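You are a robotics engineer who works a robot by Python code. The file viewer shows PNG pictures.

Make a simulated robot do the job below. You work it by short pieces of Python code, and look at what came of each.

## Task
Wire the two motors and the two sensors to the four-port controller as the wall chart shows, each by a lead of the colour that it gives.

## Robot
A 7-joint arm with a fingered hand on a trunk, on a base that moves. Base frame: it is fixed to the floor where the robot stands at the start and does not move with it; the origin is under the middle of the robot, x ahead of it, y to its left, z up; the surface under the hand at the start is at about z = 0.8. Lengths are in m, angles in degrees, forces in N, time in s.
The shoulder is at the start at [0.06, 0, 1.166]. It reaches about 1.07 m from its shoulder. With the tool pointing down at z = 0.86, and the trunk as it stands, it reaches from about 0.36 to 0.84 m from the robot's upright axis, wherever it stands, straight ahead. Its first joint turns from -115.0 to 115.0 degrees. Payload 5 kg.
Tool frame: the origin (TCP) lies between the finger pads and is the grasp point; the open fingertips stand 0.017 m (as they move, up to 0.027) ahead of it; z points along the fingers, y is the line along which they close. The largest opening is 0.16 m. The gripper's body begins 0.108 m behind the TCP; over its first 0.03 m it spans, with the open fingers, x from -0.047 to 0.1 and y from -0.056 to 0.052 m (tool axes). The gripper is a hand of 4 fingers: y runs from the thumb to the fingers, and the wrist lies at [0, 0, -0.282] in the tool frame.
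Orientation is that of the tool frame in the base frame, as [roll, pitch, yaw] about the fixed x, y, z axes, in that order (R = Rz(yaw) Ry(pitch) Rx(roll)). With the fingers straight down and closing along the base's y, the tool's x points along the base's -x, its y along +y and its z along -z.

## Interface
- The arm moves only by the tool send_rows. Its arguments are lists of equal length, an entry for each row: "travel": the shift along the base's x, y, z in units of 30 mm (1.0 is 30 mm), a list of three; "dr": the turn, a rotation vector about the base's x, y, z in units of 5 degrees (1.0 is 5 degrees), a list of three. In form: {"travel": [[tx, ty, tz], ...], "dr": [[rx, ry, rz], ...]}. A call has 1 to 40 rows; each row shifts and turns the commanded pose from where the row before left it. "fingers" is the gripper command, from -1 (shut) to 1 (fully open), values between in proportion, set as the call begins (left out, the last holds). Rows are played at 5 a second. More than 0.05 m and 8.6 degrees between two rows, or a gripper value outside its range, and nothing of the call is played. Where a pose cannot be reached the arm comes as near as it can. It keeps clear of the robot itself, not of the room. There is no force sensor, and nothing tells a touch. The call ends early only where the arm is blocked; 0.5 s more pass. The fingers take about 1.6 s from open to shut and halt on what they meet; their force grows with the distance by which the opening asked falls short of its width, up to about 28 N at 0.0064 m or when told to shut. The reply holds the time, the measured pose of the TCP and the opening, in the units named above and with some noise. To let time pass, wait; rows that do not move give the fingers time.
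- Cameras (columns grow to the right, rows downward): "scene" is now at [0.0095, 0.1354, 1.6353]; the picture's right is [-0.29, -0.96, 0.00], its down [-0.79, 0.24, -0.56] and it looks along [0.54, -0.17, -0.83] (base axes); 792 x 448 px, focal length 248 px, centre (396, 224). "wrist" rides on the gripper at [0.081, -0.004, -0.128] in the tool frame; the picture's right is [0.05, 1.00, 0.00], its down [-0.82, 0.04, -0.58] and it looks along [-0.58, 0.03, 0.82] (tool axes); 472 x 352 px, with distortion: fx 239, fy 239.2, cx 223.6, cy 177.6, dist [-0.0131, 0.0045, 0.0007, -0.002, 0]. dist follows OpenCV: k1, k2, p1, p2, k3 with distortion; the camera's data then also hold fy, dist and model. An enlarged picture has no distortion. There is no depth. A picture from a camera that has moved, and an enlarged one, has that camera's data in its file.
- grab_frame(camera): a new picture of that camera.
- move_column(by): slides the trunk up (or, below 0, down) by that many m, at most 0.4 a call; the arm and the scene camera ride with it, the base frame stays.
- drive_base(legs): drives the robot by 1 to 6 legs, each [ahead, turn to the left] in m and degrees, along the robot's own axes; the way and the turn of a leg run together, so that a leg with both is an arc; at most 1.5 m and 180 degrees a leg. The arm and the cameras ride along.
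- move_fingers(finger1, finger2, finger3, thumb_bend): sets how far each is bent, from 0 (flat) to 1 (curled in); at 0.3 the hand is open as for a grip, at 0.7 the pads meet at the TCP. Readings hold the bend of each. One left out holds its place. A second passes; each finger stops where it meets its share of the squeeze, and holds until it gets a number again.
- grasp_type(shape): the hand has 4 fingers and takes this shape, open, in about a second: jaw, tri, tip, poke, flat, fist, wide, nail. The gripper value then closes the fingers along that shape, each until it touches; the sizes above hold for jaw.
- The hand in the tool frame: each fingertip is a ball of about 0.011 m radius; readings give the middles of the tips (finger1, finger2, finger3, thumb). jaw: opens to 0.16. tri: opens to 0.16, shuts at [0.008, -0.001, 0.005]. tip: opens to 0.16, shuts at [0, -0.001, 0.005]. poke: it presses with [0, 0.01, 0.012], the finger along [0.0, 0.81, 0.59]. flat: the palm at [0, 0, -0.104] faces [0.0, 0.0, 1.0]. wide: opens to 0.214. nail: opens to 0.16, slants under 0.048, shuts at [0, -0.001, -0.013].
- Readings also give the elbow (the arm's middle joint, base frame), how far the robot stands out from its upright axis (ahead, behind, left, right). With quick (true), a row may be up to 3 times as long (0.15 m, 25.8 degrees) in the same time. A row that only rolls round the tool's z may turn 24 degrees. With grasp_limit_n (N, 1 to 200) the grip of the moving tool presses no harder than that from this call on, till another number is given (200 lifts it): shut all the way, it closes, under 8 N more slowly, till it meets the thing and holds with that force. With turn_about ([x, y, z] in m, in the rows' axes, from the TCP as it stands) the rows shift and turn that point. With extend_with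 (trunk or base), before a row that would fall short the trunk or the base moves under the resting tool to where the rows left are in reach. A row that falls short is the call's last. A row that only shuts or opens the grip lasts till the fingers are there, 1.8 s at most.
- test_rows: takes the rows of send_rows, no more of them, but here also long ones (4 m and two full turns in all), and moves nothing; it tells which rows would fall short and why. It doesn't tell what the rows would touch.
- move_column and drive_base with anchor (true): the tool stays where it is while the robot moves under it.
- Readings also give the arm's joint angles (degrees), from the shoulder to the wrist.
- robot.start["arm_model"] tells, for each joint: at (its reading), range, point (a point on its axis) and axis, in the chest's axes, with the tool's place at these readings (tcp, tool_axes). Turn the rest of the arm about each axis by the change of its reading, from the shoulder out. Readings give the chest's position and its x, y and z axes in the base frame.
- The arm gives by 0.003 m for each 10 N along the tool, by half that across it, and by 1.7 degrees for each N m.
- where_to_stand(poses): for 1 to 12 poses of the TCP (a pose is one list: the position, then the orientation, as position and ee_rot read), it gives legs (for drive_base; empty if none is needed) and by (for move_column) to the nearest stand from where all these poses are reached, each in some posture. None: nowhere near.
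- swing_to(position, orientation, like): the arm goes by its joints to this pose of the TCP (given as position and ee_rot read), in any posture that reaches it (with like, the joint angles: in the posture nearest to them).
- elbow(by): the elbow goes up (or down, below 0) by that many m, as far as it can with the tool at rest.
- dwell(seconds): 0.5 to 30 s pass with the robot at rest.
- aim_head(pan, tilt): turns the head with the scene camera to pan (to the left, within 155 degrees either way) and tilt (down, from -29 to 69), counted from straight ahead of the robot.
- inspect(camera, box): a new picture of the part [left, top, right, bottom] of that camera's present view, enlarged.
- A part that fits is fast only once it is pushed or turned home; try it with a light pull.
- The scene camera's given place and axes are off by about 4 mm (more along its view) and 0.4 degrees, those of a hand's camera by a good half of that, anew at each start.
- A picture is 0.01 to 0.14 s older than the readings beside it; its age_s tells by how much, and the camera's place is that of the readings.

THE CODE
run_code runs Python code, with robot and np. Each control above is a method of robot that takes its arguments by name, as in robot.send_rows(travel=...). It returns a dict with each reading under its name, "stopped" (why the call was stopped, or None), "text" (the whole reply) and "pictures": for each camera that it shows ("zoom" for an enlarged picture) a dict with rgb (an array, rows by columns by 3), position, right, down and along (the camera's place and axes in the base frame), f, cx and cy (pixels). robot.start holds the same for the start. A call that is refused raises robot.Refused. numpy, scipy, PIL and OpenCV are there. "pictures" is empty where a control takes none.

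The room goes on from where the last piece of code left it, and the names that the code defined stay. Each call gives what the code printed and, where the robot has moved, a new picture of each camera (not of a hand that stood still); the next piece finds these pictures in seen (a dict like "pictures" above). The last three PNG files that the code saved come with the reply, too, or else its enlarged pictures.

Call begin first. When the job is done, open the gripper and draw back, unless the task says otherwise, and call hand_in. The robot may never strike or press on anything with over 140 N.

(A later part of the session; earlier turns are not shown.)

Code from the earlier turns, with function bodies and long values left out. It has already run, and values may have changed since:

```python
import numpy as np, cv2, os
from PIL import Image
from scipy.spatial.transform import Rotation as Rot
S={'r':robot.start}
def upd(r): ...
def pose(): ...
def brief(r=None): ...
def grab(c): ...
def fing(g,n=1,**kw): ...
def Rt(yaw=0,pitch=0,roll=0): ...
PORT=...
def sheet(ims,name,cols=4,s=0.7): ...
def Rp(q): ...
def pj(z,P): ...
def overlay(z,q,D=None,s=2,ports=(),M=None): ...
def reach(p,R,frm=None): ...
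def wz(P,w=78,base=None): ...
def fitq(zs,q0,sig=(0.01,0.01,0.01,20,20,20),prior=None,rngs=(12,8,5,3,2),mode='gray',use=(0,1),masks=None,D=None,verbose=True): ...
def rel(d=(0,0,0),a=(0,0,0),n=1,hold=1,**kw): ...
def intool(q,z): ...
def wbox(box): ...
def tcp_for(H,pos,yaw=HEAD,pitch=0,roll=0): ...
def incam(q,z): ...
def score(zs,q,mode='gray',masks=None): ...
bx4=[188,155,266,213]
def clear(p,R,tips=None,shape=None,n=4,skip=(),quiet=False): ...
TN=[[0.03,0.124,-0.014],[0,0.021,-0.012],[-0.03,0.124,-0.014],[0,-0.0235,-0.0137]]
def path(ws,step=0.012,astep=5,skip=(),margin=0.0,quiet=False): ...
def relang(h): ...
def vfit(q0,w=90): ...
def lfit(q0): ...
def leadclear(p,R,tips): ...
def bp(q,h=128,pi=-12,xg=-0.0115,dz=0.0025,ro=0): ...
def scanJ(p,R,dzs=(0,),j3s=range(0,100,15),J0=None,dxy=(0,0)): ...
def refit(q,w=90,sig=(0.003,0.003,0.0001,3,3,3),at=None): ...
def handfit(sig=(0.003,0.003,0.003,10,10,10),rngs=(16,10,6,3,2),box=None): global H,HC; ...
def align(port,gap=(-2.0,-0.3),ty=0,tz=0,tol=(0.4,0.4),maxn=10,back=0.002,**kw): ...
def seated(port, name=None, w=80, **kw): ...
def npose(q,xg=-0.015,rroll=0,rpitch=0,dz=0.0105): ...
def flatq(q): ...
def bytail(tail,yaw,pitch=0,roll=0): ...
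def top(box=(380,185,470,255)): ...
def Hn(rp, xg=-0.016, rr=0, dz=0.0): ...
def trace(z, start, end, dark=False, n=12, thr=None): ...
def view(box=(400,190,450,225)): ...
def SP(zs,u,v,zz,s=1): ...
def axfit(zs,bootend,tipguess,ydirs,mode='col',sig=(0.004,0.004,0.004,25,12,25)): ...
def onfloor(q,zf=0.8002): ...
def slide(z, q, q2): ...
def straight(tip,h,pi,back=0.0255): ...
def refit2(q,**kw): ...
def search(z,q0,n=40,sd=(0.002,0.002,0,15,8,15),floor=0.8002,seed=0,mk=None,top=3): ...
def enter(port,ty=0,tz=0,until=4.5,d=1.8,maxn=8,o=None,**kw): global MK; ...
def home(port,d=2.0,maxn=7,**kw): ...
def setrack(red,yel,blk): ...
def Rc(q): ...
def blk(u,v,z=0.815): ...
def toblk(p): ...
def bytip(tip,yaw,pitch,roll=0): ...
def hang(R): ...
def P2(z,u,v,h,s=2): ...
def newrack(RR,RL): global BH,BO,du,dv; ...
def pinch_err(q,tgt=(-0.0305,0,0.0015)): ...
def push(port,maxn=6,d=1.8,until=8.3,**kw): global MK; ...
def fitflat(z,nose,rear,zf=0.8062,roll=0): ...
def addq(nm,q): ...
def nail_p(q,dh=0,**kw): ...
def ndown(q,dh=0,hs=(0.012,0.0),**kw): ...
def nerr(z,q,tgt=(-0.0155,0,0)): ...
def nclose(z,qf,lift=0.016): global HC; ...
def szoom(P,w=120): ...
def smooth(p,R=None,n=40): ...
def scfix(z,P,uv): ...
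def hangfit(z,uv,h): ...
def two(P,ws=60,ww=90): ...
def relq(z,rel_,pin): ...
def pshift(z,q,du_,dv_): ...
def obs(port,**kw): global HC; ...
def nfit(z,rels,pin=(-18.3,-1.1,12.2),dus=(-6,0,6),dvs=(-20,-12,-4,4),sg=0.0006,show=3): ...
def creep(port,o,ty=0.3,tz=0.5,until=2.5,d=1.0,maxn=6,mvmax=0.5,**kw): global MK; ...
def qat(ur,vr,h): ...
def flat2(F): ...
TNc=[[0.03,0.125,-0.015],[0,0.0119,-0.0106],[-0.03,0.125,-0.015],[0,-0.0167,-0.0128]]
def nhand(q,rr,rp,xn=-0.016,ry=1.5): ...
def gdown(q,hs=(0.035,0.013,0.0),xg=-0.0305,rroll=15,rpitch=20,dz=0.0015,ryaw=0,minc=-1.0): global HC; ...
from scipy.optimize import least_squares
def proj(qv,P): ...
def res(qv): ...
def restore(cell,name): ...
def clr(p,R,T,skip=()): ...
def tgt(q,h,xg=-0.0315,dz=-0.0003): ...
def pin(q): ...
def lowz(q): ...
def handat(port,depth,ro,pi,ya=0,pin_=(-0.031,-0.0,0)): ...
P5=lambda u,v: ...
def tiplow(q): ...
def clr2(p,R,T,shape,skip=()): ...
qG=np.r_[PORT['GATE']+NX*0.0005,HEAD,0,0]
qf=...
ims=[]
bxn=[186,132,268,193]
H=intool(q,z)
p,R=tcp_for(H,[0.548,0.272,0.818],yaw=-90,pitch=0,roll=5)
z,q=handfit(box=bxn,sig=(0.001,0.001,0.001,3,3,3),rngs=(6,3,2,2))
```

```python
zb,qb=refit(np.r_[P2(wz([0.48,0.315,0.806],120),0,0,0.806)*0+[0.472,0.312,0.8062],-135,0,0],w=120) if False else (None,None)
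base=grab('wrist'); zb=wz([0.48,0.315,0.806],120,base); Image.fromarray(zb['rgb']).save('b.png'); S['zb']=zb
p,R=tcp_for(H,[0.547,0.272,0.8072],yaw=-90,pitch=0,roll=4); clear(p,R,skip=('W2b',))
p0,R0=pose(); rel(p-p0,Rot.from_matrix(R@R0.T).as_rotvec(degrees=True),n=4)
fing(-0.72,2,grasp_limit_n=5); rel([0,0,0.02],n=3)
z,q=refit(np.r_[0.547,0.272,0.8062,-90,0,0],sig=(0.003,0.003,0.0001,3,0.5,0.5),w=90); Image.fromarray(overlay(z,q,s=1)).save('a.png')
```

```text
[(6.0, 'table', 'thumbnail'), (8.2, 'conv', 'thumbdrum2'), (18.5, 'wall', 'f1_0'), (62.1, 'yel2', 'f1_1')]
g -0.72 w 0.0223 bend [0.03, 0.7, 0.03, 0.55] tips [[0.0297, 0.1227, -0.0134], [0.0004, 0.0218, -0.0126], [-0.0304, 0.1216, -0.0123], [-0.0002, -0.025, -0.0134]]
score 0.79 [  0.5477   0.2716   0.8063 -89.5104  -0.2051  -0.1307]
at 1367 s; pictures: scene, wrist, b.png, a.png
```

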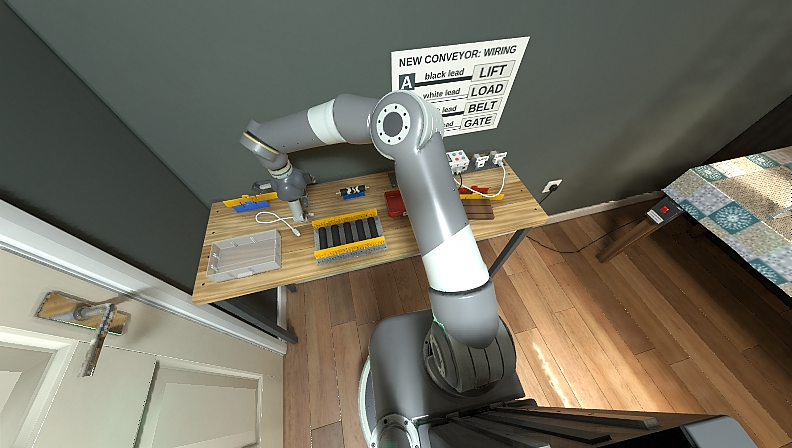

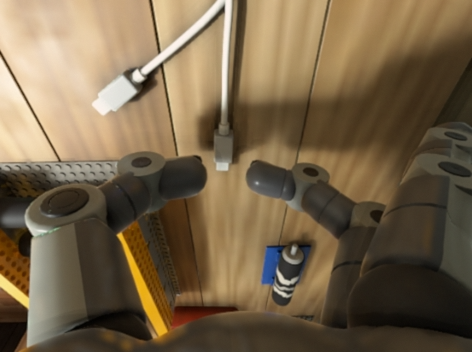

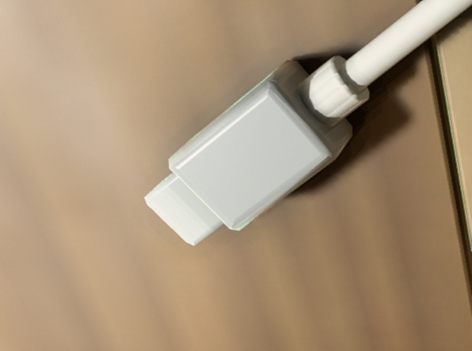

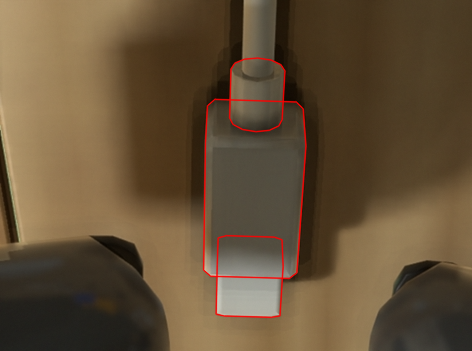

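```python
zb,qb=fitflat(S['zb'],(168,222),(315,115)); addq('W2b',qb)
for ro,pi,dz in [(10,22,0.0112),(11,20,0.0112),(11,20,0.012),(12,18,0.012),(11,24,0.0125)]:
    q[4:]=0; p,R=nail_p(q,0,rroll=ro,rpitch=pi,dz=dz,xg=-0.016); print(ro,pi,dz,clr2(p,R,np.array(TN),'nail')[:3],clr2(p,R,np.array(TNc),'nail')[:1])
    p,R=nail_p(qG,0,rroll=ro,rpitch=pi,dz=dz,xg=-0.016); print('     GATE',clr2(p,R,np.array(TNc),'nail')[:3])
KW=dict(xg=-0.016,rroll=11,rpitch=21,dz=0.012); pg,Rg=nail_p(q,0,**KW)
path([(pg+[0,0,0.03],Rg)],step=0.01,astep=4); rel()
z,q=refit(q,sig=(0.003,0.003,0.0001,3,0.5,0.5),w=90)
z,q=ndown(q,0,hs=(0.012,0.003),**KW); d,qf=nerr(z,q,tgt=(-0.016,0,0.0005)); Image.fromarray(overlay(z,qf,s=2)).save('a.png')
```

```text
score 0.0 [   0.4658    0.331     0.8062 -148.4943    0.        0.    ]
10 22 0.0112 [(-2.0, 'table', 'thumbdrum1'), (13.2, 'W2b', 'thumbdrum2'), (21.6, 'wall', 'f1_0')] [(-1.6, 'table', 'thumbdrum1')]
     GATE [(1.0, 'ctrl', 'f3_0'), (5.2, 'plugLOAD', 'thumb1'), (8.0, 'GATE', 'thumb0')]
11 20 0.0112 [(-2.3, 'table', 'thumbdrum1'), (13.2, 'W2b', 'thumbdrum2'), (21.2, 'conv', 'thumbdrum1')] [(-1.9, 'table', 'thumbdrum1')]
     GATE [(2.3, 'ctrl', 'f3_0'), (4.4, 'plugLOAD', 'thumb1'), (7.6, 'GATE', 'thumb0')]
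11 20 0.012 [(-1.6, 'table', 'thumbdrum1'), (13.8, 'W2b', 'thumbdrum2'), (21.4, 'conv', 'thumbdrum1')] [(-1.1, 'table', 'thumbdrum1')]
     GATE [(3.0, 'ctrl', 'f3_0'), (4.8, 'plugLOAD', 'thumb1'), (7.9, 'GATE', 'thumb0')]
12 18 0.012 [(-2.0, 'table', 'thumbdrum1'), (13.9, 'W2b', 'thumbdrum2'), (21.0, 'conv', 'thumbdrum1')] [(-1.4, 'table', 'thumbdrum1')]
     GATE [(3.9, 'plugLOAD', 'thumb1'), (4.3, 'ctrl', 'f3_0'), (7.6, 'GATE', 'thumb0')]
11 24 0.0125 [(-2.1, 'table', 'thumbdrum1'), (11.4, 'W2b', 'thumbdrum2'), (22.0, 'wall', 'f1_0')] [(-1.6, 'table', 'thumbdrum1')]
     GATE [(5.0, 'ctrl', 'f3_0'), (5.2, 'plugLOAD', 'thumb1'), (8.9, 'GATE', 'thumb0')]
t 1368.9 pos [0.5485, 0.2862, 0.8365] rot [168.0, 20.6, 86.3] w 0.0225 stop None J [-21.4, 48.6, 38.2, 78.9, -78.8, 93.6, 43.4] elbow [0.3139, 0.0708, 1.2405]
score 0.92 [  0.5476   0.2726   0.8062 -89.3737   0.8411   0.2399]
[(9.4, 'table', 'thumbdrum1'), (21.7, 'conv', 'thumbdrum1'), (22.7, 'W2b', 'thumbdrum2')]
score 0.95 [  0.5469   0.2729   0.8062 -89.5738   0.2845  -0.0895]
[(0.4, 'table', 'thumbdrum1'), (14.3, 'W2b', 'thumbdrum2'), (21.8, 'conv', 'thumbdrum1')]
score 0.96 [  0.5477   0.272    0.8062 -89.5334   0.3018  -0.0194]
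left [ 0.9  0.8 -5. ]
t 1371.3 pos [0.5472, 0.2872, 0.8113] rot [168.0, 20.5, 86.4] w 0.0225 stop None J [-21.0, 51.0, 38.9, 79.9, -80.2, 91.6, 46.4] elbow [0.3229, 0.0726, 1.2306]
nail line in plug [-15.6  -1.    5.6] plug z 0.8062
at 1371 s; pictures: scene, wrist, a.png
```

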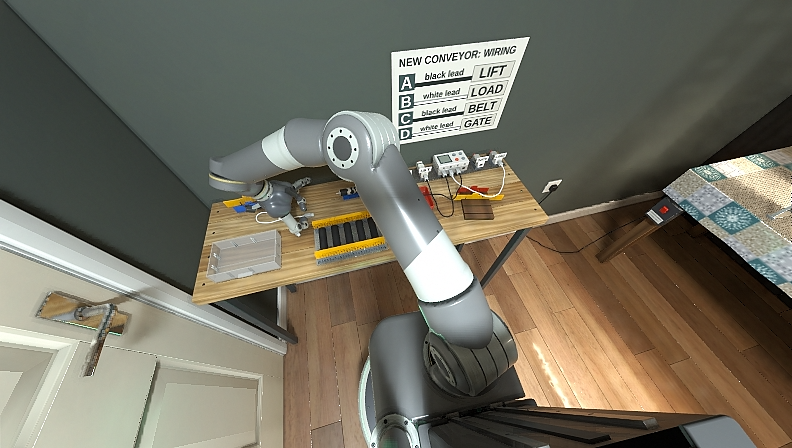

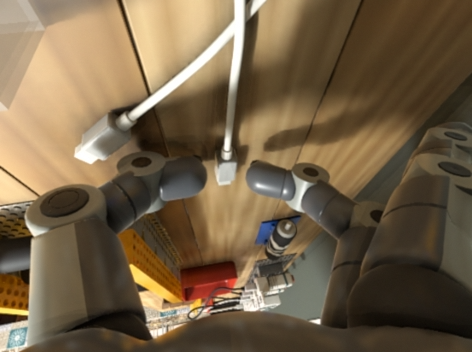

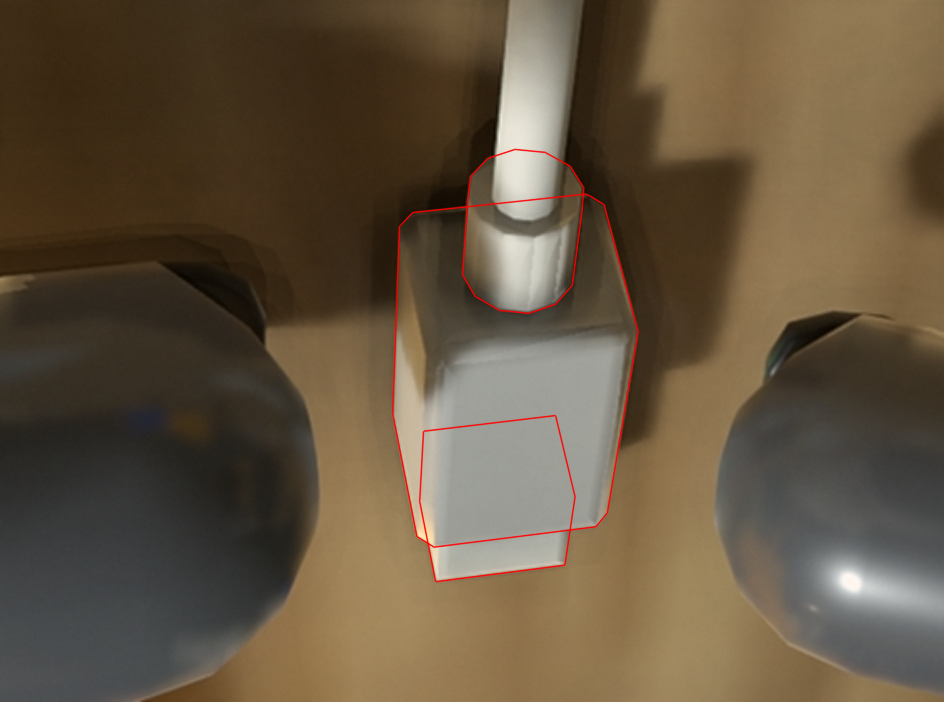

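```python
rel(d*0.85,n=2); z,q=refit(q,sig=(0.003,0.003,0.0001,3,0.5,0.5),w=90); d,qf=nerr(z,q,tgt=(-0.016,0,0.0005)); brief(); print(S['r']['fingertips']); Image.fromarray(overlay(z,qf,s=2)).save('a.png')
```

```text
score 0.81 [  0.5461   0.2728   0.8061 -89.2356   0.9977   0.3486]
nail line in plug [-17.    1.9   1.2] plug z 0.8052
t 1372.0 pos [0.5487, 0.2883, 0.8059] rot [168.0, 20.5, 86.4] w 0.0225 stop None J [-21.0, 51.4, 38.8, 79.6, -80.3, 91.3, 46.5] elbow [0.3239, 0.0708, 1.2274]
[[0.0299, 0.1214, -0.0123], [0.0004, 0.0218, -0.0126], [-0.0302, 0.1251, -0.0155], [-0.0002, -0.025, -0.0134]]
at 1372 s; pictures: scene, wrist, a.png
```

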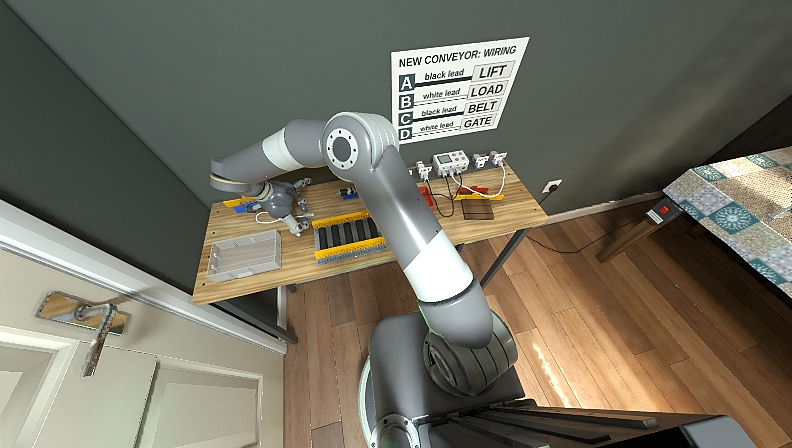

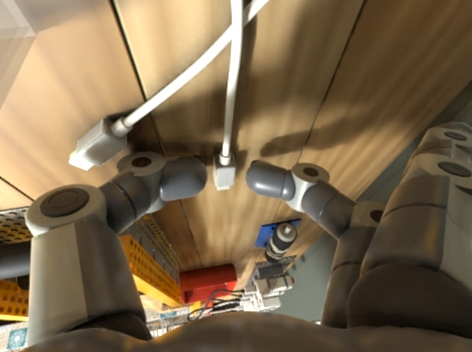

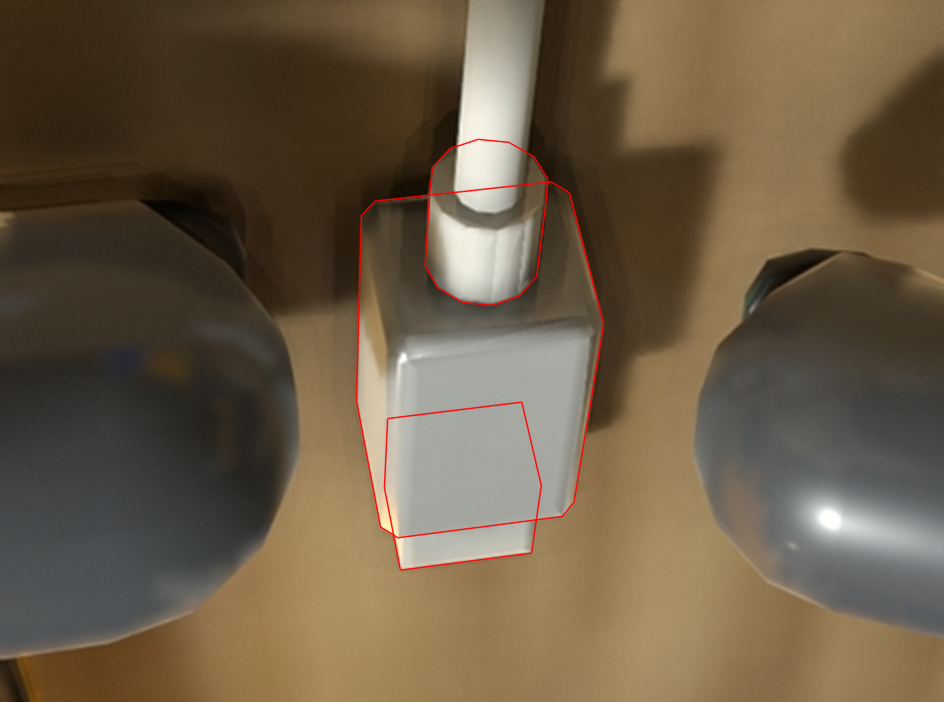

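```python
HC=incam(qf,z); ims=[]
fing(-1,3,grasp_limit_n=5); ims.append(wbox(bxn)['rgb']); rel([0,0,0.016],n=2)
fing(-1,2,grasp_limit_n=14)
for i in range(2): upd(robot.move_fingers(finger1=0,finger3=0))
print(S['r']['fingertips'])
z=wbox(bxn); q=nfit(z,[(10,0,21),(5,0,21),(8,0,15),(8,0,27)],pin=(-20,-1.5,12),dus=(-8,0,8),dvs=(-20,-10,0,10,20),sg=0.001); HC=incam(q,z); H=intool(q,z); nerr(z,q)
ims.append(overlay(z,q,s=1)); sheet(ims,'a.png',2,1.9)
```

```text
g -1 w 0.0064 bend [0.2, 0.74, 0.2, 0.59] tips [[0.0305, 0.1042, 0.0005], [0.0006, 0.0115, -0.0118], [-0.0296, 0.1025, 0.0001], [0.0004, -0.0172, -0.0138]]
g -1 w 0.0055 bend [0.25, 0.74, 0.25, 0.59] tips [[0.0297, 0.0968, 0.0039], [0.0006, 0.0115, -0.0118], [-0.0303, 0.0973, 0.0041], [0.0004, -0.0172, -0.0138]]
[[0.0296, 0.1258, -0.0157], [0.0006, 0.0115, -0.0118], [-0.0303, 0.1246, -0.0148], [0.0004, -0.0172, -0.0138]]
0.82 [ 9.2  2.9 18.5] [-20.9   0.1  11.5] 0.1684
0.52 [ 8.8  1.2 20.5] [-21.1   0.3  10.5] 0.1682
0.4 [ 8.5  0.7 20. ] [-20.9  -2.4  10.7] 0.1685
nail line in plug [-17.2   3.4   1.2] plug z 0.8205
at 1378 s; pictures: scene, wrist, a.png
```

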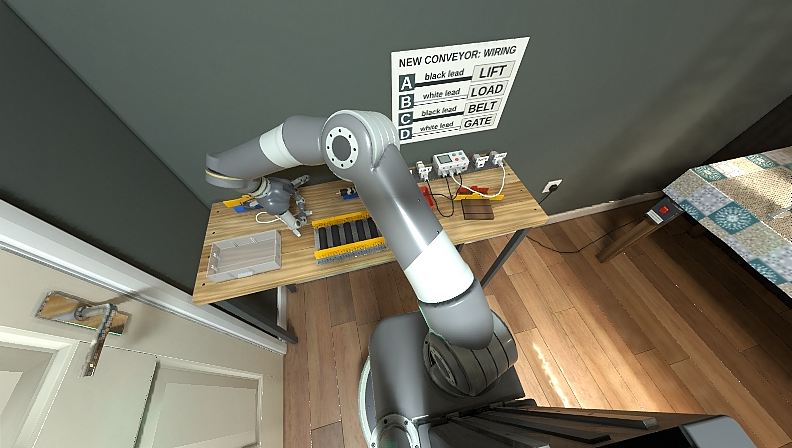

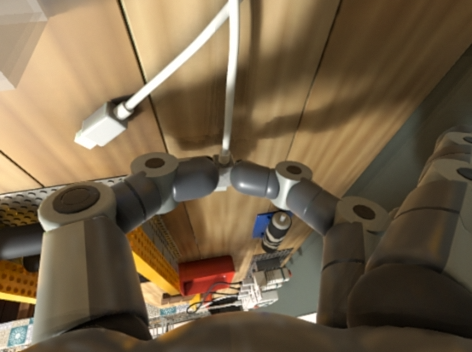

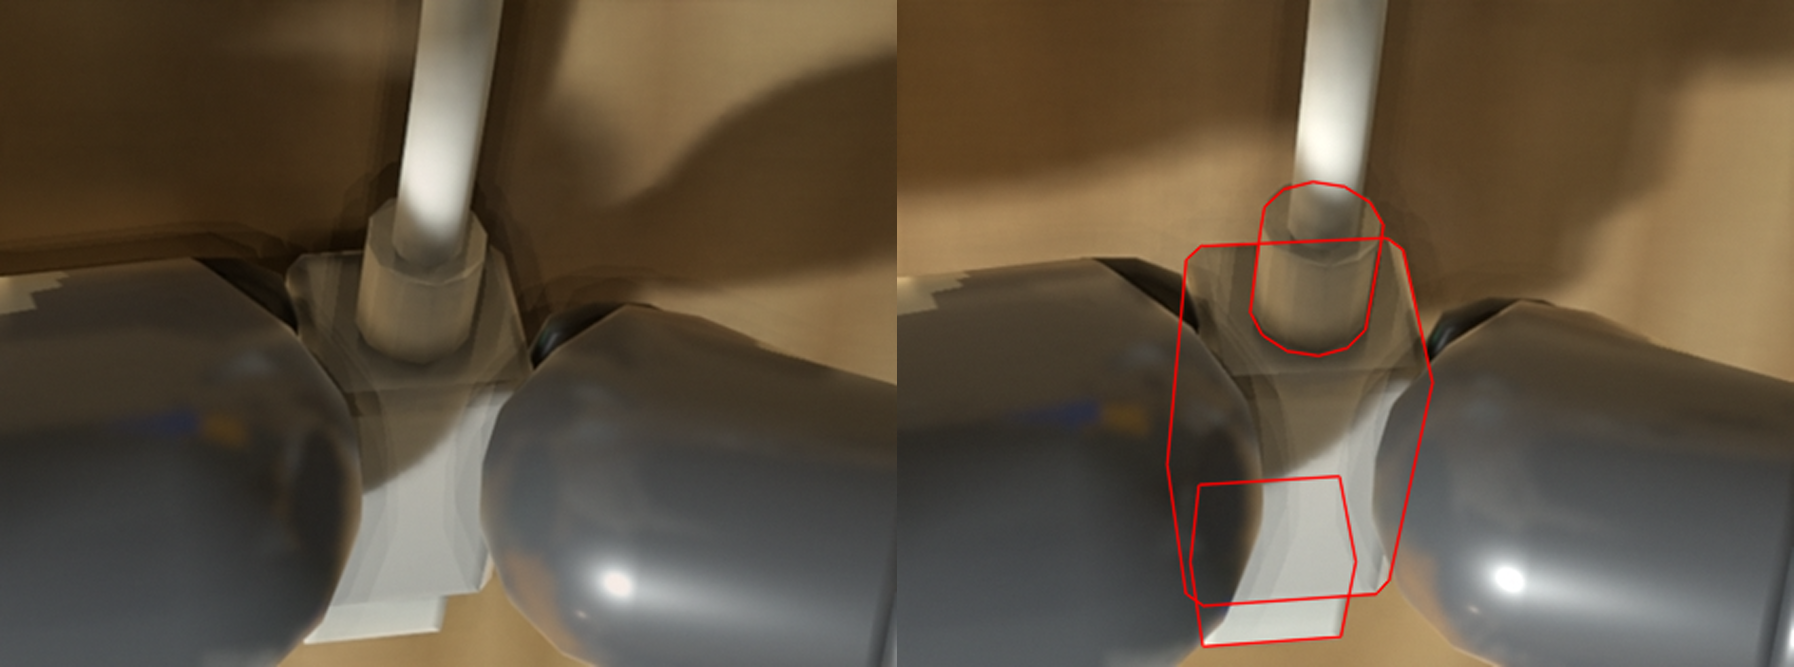

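```python
p0,R0=pose(); print(reach(p0+[0,0,0.18],R0))
smooth(p0+[-0.005,0.02,0.18],n=24); rel()
Image.fromarray(szoom([0.54,0.36,0.87],150)['rgb']).save('a.png')
```

```text
every row is in reach
fingertips at the last pose, as now bent (base frame): [[0.67, 0.324, 1.03], [0.558, 0.293, 1.015], [0.666, 0.267, 1.05], [0.529, 0.293, 1.011]]
t 1382.7 pos [0.5435, 0.3095, 1.0027] rot [168.0, 20.5, 86.5] w 0.1313 stop None J [-27.9, 40.8, 34.3, 63.7, -80.1, 114.8, 22.1] elbow [0.268, 0.0827, 1.2827]
at 1383 s; pictures: scene, wrist, a.png
```

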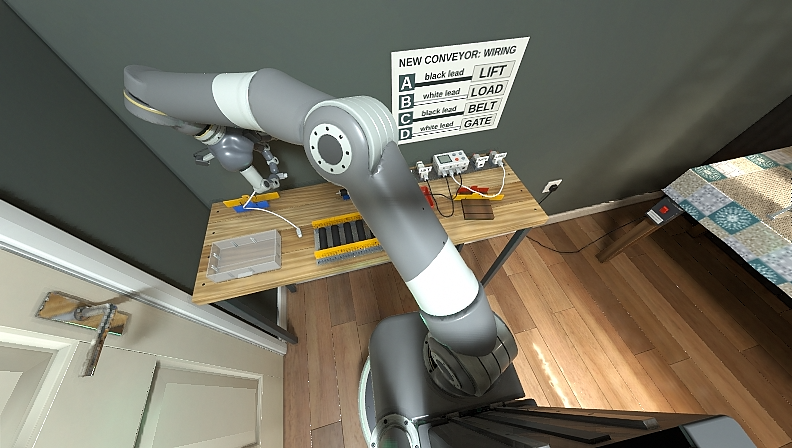

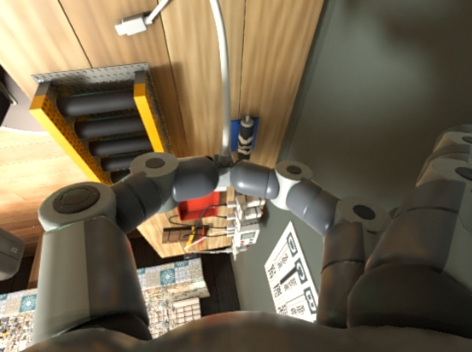

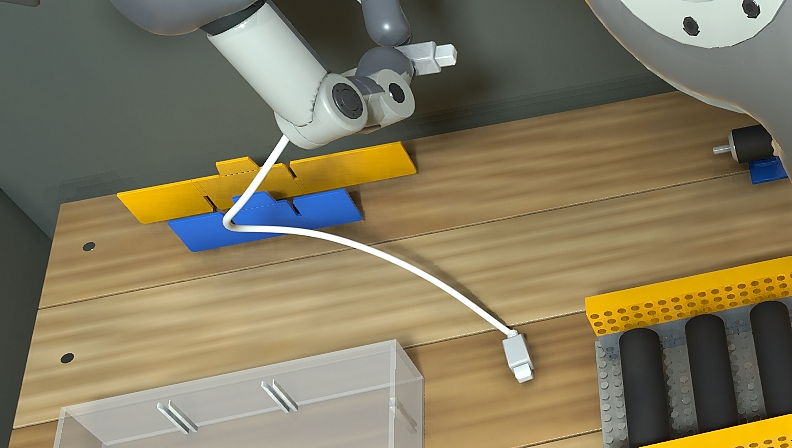

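```python
upd(robot.move_column(by=0.13)); ims=[szoom([0.52,0.33,0.92],170)['rgb']]
upd(robot.move_column(by=0.13)); upd(robot.dwell(seconds=1.5)); brief(); ims.append(szoom([0.52,0.33,1.0],200)['rgb'])
sheet(ims,'a.png',2,1.2)
```

```text
t 1389.1 pos [0.5436, 0.3099, 1.2604] rot [168.0, 20.6, 86.3] w 0.1309 stop None J [-27.1, 41.1, 35.8, 63.5, -81.5, 115.6, 22.0] elbow [0.2702, 0.0796, 1.5377]
at 1389 s; pictures: scene, wrist, a.png
```

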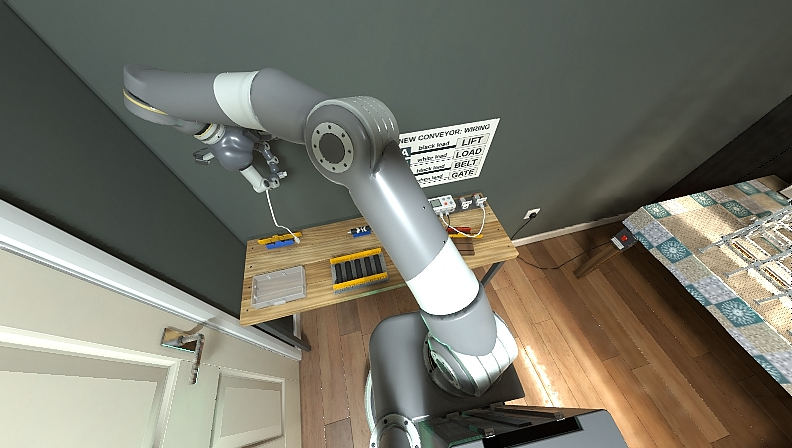

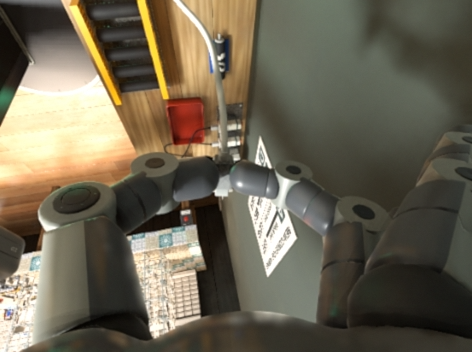

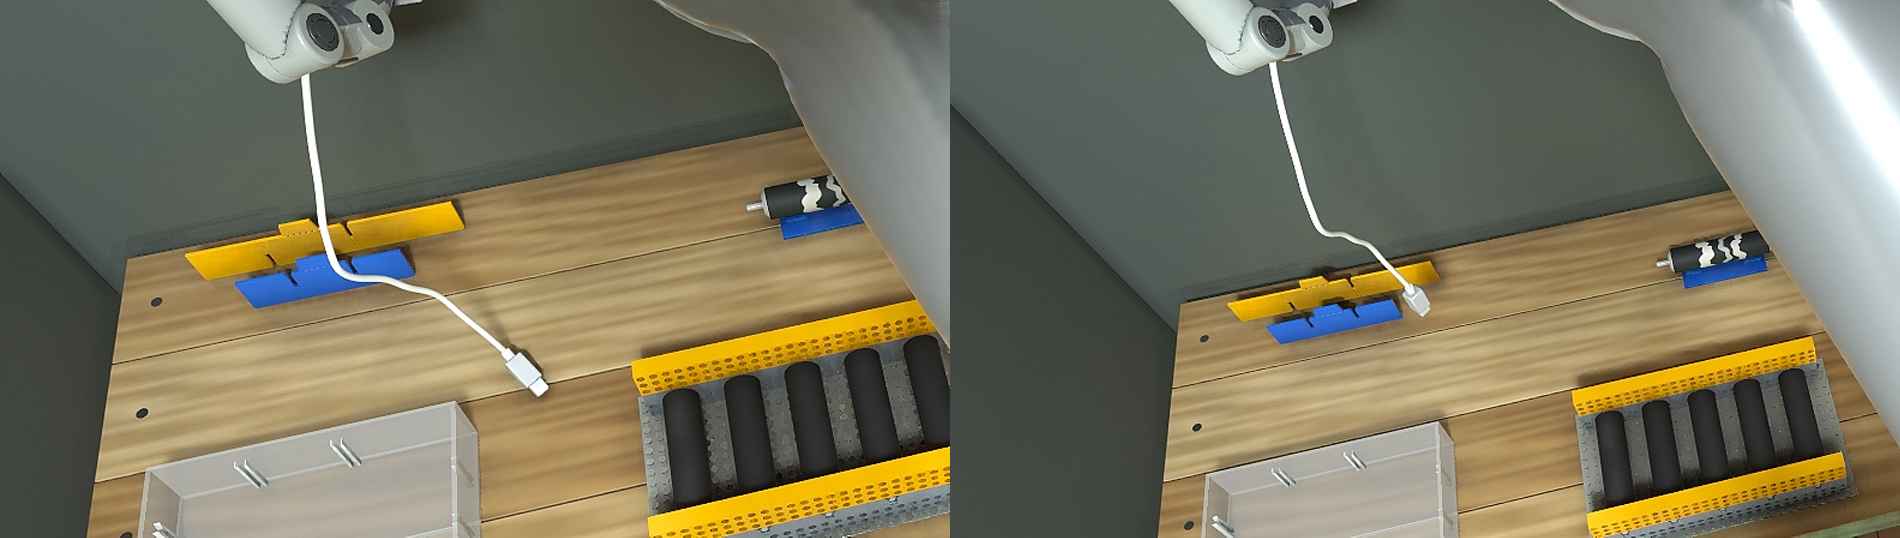

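```python
for p,R in [(np.array([0.54,0.0,1.262]),Rt(-48,20,11)),(np.array([0.56,-0.33,1.262]),Rt(0,19,10))]: print(reach(p,R))
smooth(np.array([0.54,0.0,1.262]),Rt(-48,20,11),n=36); smooth(np.array([0.56,-0.33,1.262]),Rt(0,19,10),n=36); upd(robot.dwell(seconds=3)); brief()
Image.fromarray(szoom([0.55,-0.33,0.98],200)['rgb']).resize((1584,896)).save('a.png')
```

```text
every row is in reach
fingertips at the last pose, as now bent (base frame): [[0.602, 0.111, 1.291], [0.544, 0.009, 1.277], [0.639, 0.068, 1.31], [0.524, -0.011, 1.273]]
every row is in reach
fingertips at the last pose, as now bent (base frame): [[0.52, -0.209, 1.29], [0.556, -0.321, 1.277], [0.577, -0.21, 1.308], [0.557, -0.35, 1.274]]
t 1397.4 pos [0.54, -0.0015, 1.2647] rot [169.1, 19.9, 132.2] w 0.1308 stop None J [29.9, 1.1, 44.4, 114.6, -31.8, 54.3, -34.7] elbow [0.0793, -0.0581, 1.6566]
t 1405.0 pos [0.5597, -0.3303, 1.2616] rot [169.8, 19.2, 179.8] w 0.1308 stop None J [58.4, 20.3, 29.3, 92.4, -8.7, 69.7, -147.5] elbow [0.1349, -0.1979, 1.6187]
t 1408.0 pos [0.5596, -0.33, 1.2615] rot [169.8, 19.2, 179.7] w 0.1308 stop None J [58.4, 20.2, 29.3, 92.5, -8.7, 69.7, -147.5] elbow [0.1349, -0.1979, 1.6187]
at 1408 s; pictures: scene, wrist, a.png
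```

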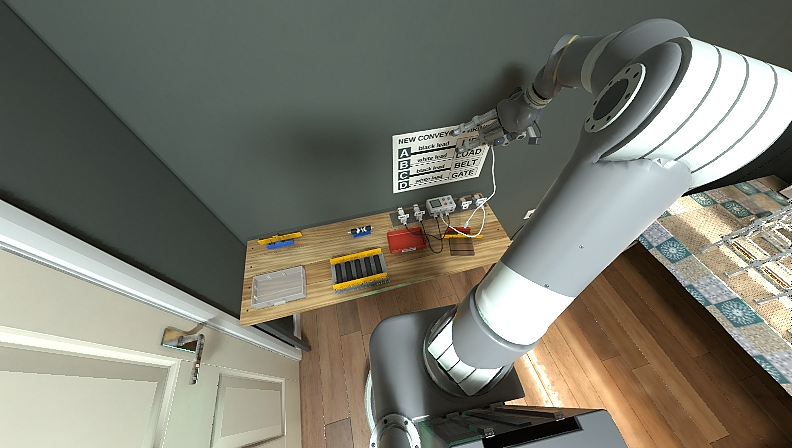

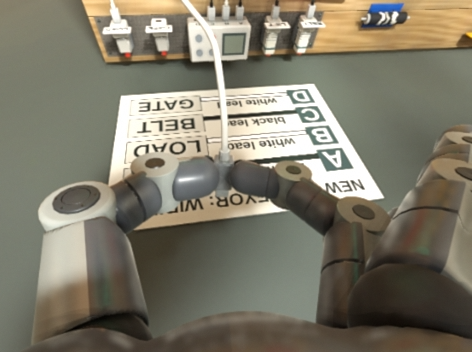

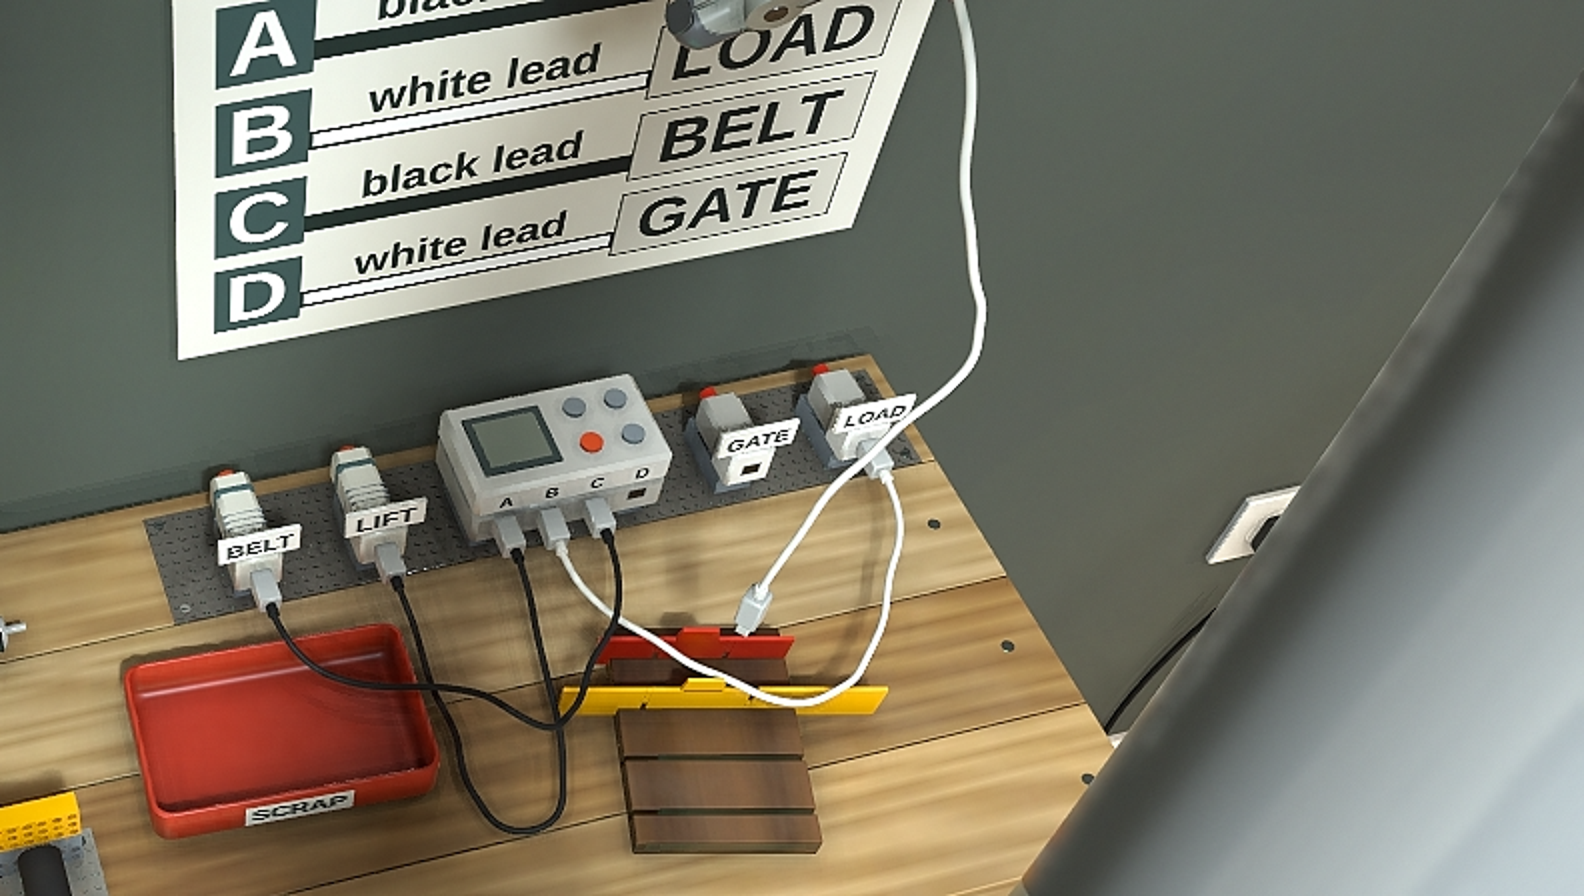

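```python
print([ (j['range']) for j in robot.start['arm_model']['joints']] if 'joints' in robot.start['arm_model'] else robot.start['arm_model'])
za=szoom([0.49,-0.31,0.93],70); pa=pose()[0].copy()
smooth(pa+[0.07,0.0,-0.0],n=20); upd(robot.dwell(seconds=3)); zb_=szoom([0.56,-0.31,0.93],70); pb=pose()[0].copy()
sheet([za['rgb'],zb_['rgb']],'a.png',2,1.0)
```

```text
{'at': [-26.17, 21.95, 9.97, 89.96, -27.11, 80.99, -76.24], 'range': [[-112.0, 112.0], [-18.0, 155.0], [-147.0, 147.0], [2.0, 147.0], [-164.0, 164.0], [-164.0, 164.0], [-172.0, 172.0]], 'point': [[0.06, -0.0002, -0.0999], [0.0599, -0.0002, 0.0001], [0.0989, 0.0189, 0.1077], [0.2191, 0.0856, 0.3444], [0.3259, 0.1624, 0.3349], [0.5247, 0.3117, 0.2367], [0.5247, 0.3117, 0.1667]], 'axis': [[0.0, 0.0002, -1.0], [-0.4411, 0.8975, 0.0001], [0.3354, 0.1647, 0.9276], [-0.5785, 0.8131, 0.0648], [0.7438, 0.5585, -0.3672], [-0.206, 0.8413, -0.4998], [0.0002, 0.0004, -1.0]], 'slides': [False, False, False, False, False, False, False], 'tcp': [0.5248, 0.3118, -0.045], 'tool_axes': [[-1.0, -0.0001, -0.0002], [-0.0001, 1.0, 0.0004], [0.0002, 0.0004, -1.0]]}
t 1412.2 pos [0.6315, -0.3296, 1.2602] rot [169.8, 19.2, 179.7] w 0.1308 stop None J [50.3, 29.1, 27.9, 79.9, -14.8, 72.6, -141.4] elbow [0.1846, -0.2209, 1.5901]
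at 1415 s; pictures: scene, wrist, a.png
```

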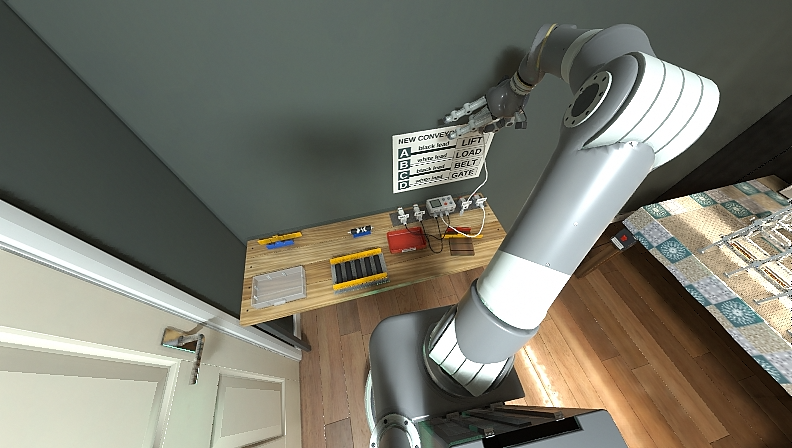

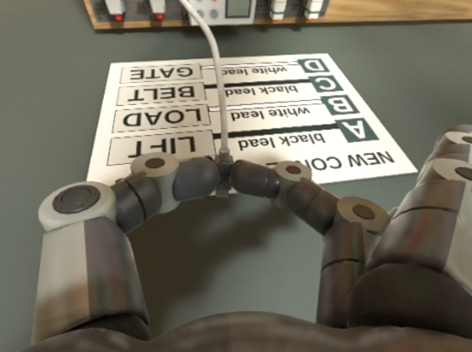

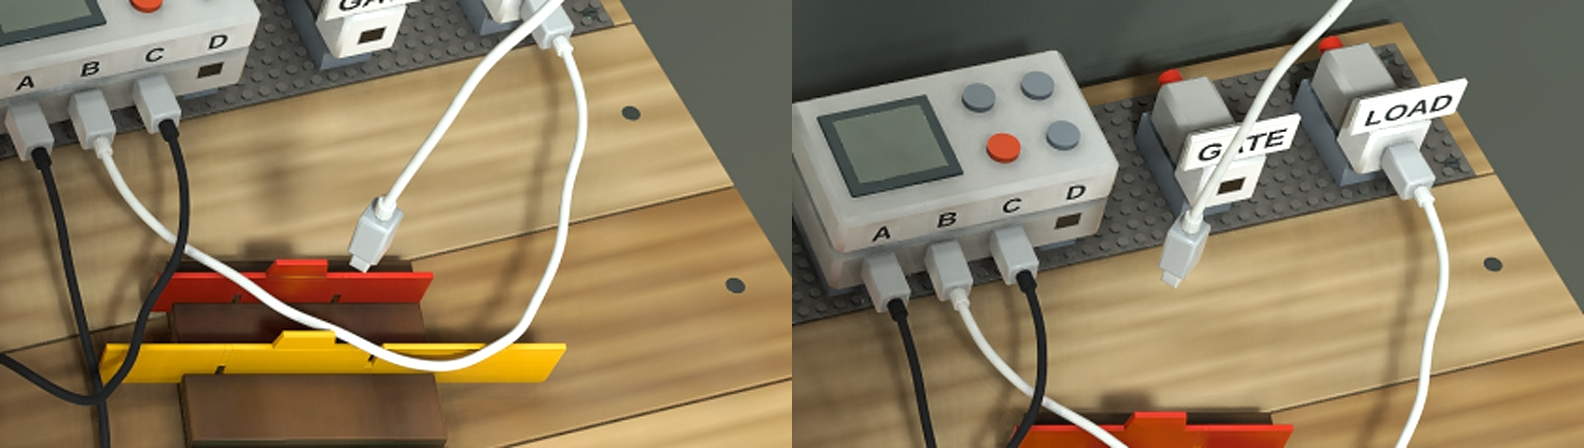

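```python
f_=lambda o:np.r_[(pj(za,[pa+o])[0]-[359,268]),(pj(zb_,[pb+o])[0]-[377,284])]
s=least_squares(f_,[-0.06,0,-0.35]); OFF=s.x; print(s.cost,OFF,pb+OFF)
zc=szoom(pb+OFF+[0,0,0.015],22); Image.fromarray(zc['rgb']).resize((1188,672),Image.BICUBIC).save('a.png')
# scene bias at socket D
print(pj(zb_,[PORT['D'],PORT['GATE']]))
```

```text
26.6402412472352 [ 0.0117 -0.0336 -0.489 ] [ 0.6431 -0.3632  0.7711]
[[285.1818 214.6171]
 [449.645  179.3792]]
at 1415 s; pictures: a.png
```

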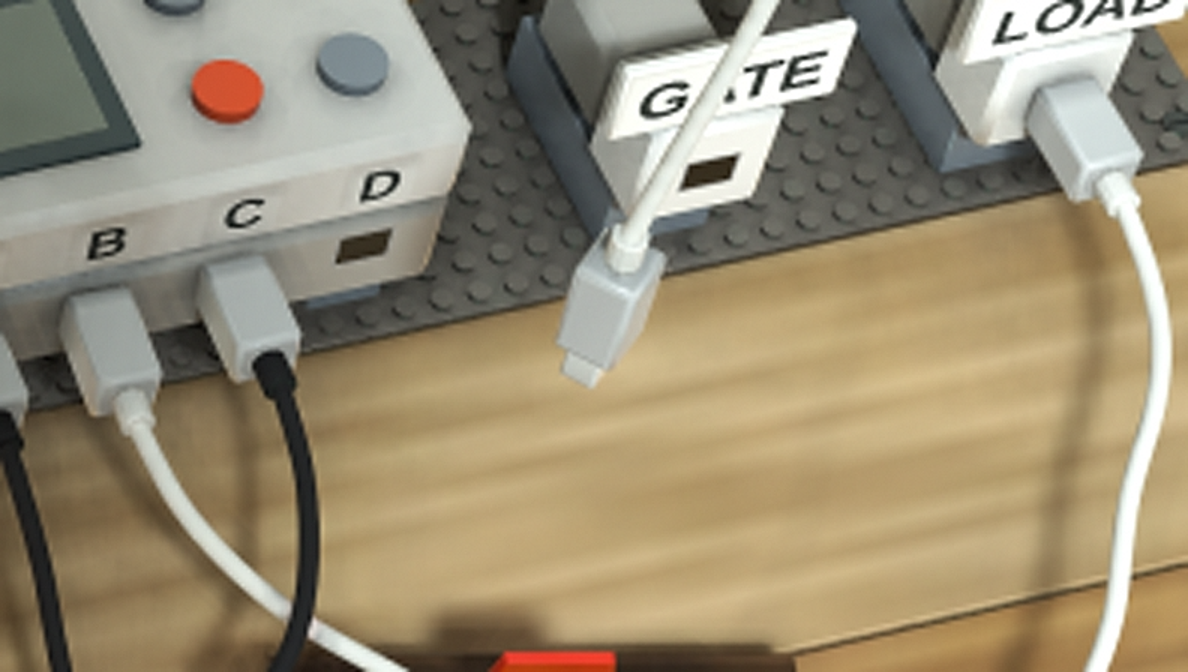

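```python
for zz in (0.90,0.915,0.93): print(zz,P2(za,359+8,268-6,zz)-pa,P2(zb_,377+8,284-6,zz)-pb)
upd(robot.elbow(by=-0.09)); brief()
p=np.array([0.60,-0.30,1.26]); R=Rt(35,19,10); print(reach(p,R)); smooth(p,R,n=30); upd(robot.dwell(seconds=4)); brief()
zs=szoom([0.56,-0.33,0.92],70); ps=pose()[0].copy(); Image.fromarray(zs['rgb']).resize((1584,896),Image.BICUBIC).save('a.png')
```

```text
0.9 [ 0.0064  0.0708 -0.3615] [ 0.006   0.0704 -0.3601]
0.915 [-0.0039  0.0768 -0.3465] [-0.0056  0.0765 -0.3451]
0.93 [-0.0143  0.0829 -0.3315] [-0.0172  0.0826 -0.3301]
t 1417.5 pos [0.6314, -0.3294, 1.2604] rot [169.8, 19.2, 179.7] w 0.1308 stop None J [75.1, 52.8, 82.1, 79.7, -66.0, 84.0, -116.3] elbow [0.1474, -0.3559, 1.4986]
every row is in reach
fingertips at the last pose, as now bent (base frame): [[0.496, -0.225, 1.286], [0.59, -0.295, 1.274], [0.543, -0.192, 1.305], [0.607, -0.318, 1.271]]
t 1423.7 pos [0.598, -0.3019, 1.2608] rot [170.1, 19.0, -144.7] w 0.1308 stop None J [72.7, 56.0, 82.9, 75.0, -67.1, 100.0, -158.3] elbow [0.1617, -0.3613, 1.4849]
t 1427.7 pos [0.598, -0.3019, 1.2607] rot [170.1, 19.0, -144.7] w 0.1308 stop None J [72.7, 56.0, 82.9, 75.0, -67.1, 100.0, -158.3] elbow [0.1617, -0.3613, 1.4849]
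at 1428 s; pictures: scene, wrist, a.png
```

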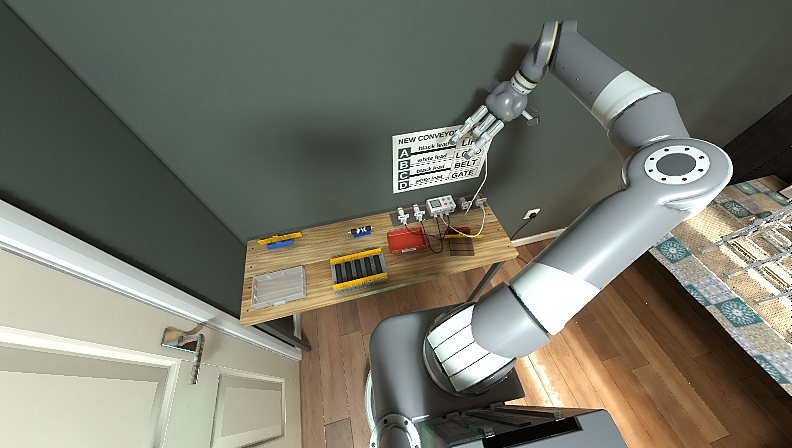

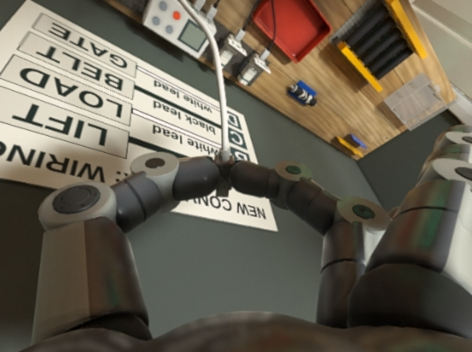

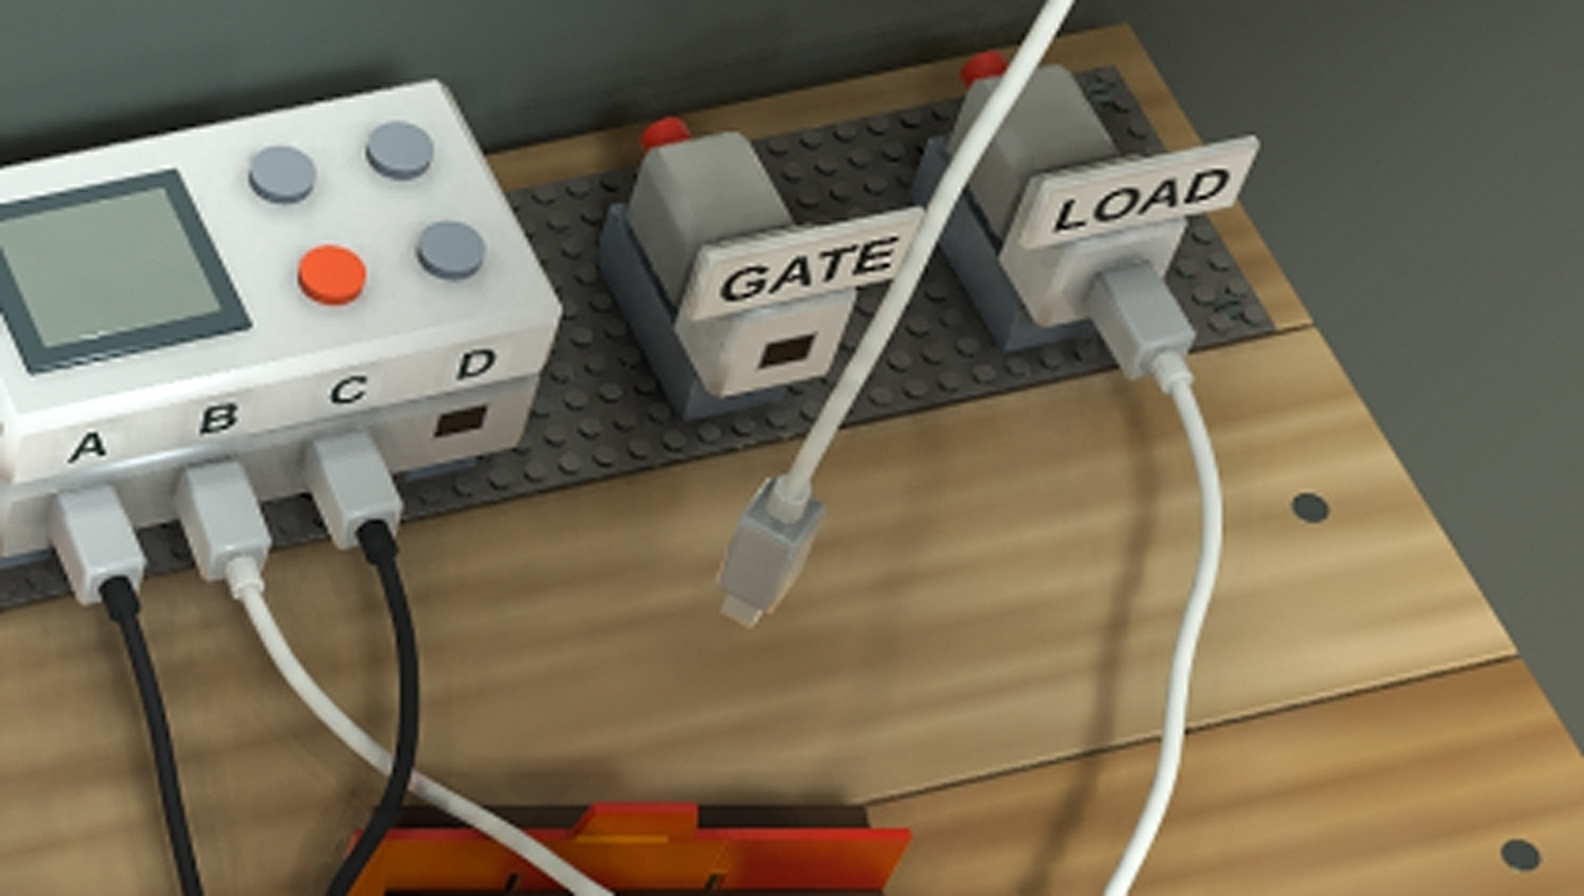

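```python
tip0=P2(zs,738,620,0.915); print(tip0)
zc=szoom(tip0+[0,0,0.015],24); out=[]
for tw in range(0,180,15):
    Rq=Rot.from_euler('z',tw,degrees=True).as_matrix()@Rot.from_euler('y',88,degrees=True).as_matrix()
    for dz_ in (-0.02,0,0.02):
        t_=P2(zs,738,620,0.915+dz_); q0=np.r_[t_-Rq[:,0]*0.009,tw,80,0]
        try:
            qq=fitq(zc,q0,(0.003,0.003,0.003,12,12,12),rngs=(16,10,6,4),mode='col',verbose=False); out.append((score([zc],qq,'col',[None]) if False else score([zc],qq,'col',[lambda p:True]),tw,qq))
        except Exception as e: err=e
out.sort(key=lambda t:-t[0])
for s_,tw,qq in out[:6]: print(round(s_,2),tw,np.round(qq[:3],3),'x',Rp(qq)[:,0].round(2),'z',Rp(qq)[:,2].round(2))
sheet([cv2.resize(zc['rgb'],None,fx=1,fy=1),overlay(zc,out[0][2],s=1)],'a.png',2,1.2)
```

```text
[ 0.5279 -0.3072  0.915 ]
0.87 30 [ 0.544 -0.319  0.903] x [ 0.01  0.01 -1.  ] z [0.72 0.69 0.01]
0.87 15 [ 0.544 -0.319  0.903] x [ 0.01  0.01 -1.  ] z [0.72 0.69 0.01]
0.77 30 [ 0.531 -0.31   0.923] x [ 0.02  0.01 -1.  ] z [0.7  0.72 0.02]
0.77 15 [ 0.531 -0.31   0.923] x [ 0.02  0.01 -1.  ] z [0.7  0.71 0.02]
0.66 30 [ 0.517 -0.3    0.944] x [ 0.02  0.02 -1.  ] z [0.67 0.74 0.03]
0.66 15 [ 0.517 -0.3    0.943] x [ 0.03  0.01 -1.  ] z [0.67 0.74 0.03]
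at 1428 s; pictures: a.png
```

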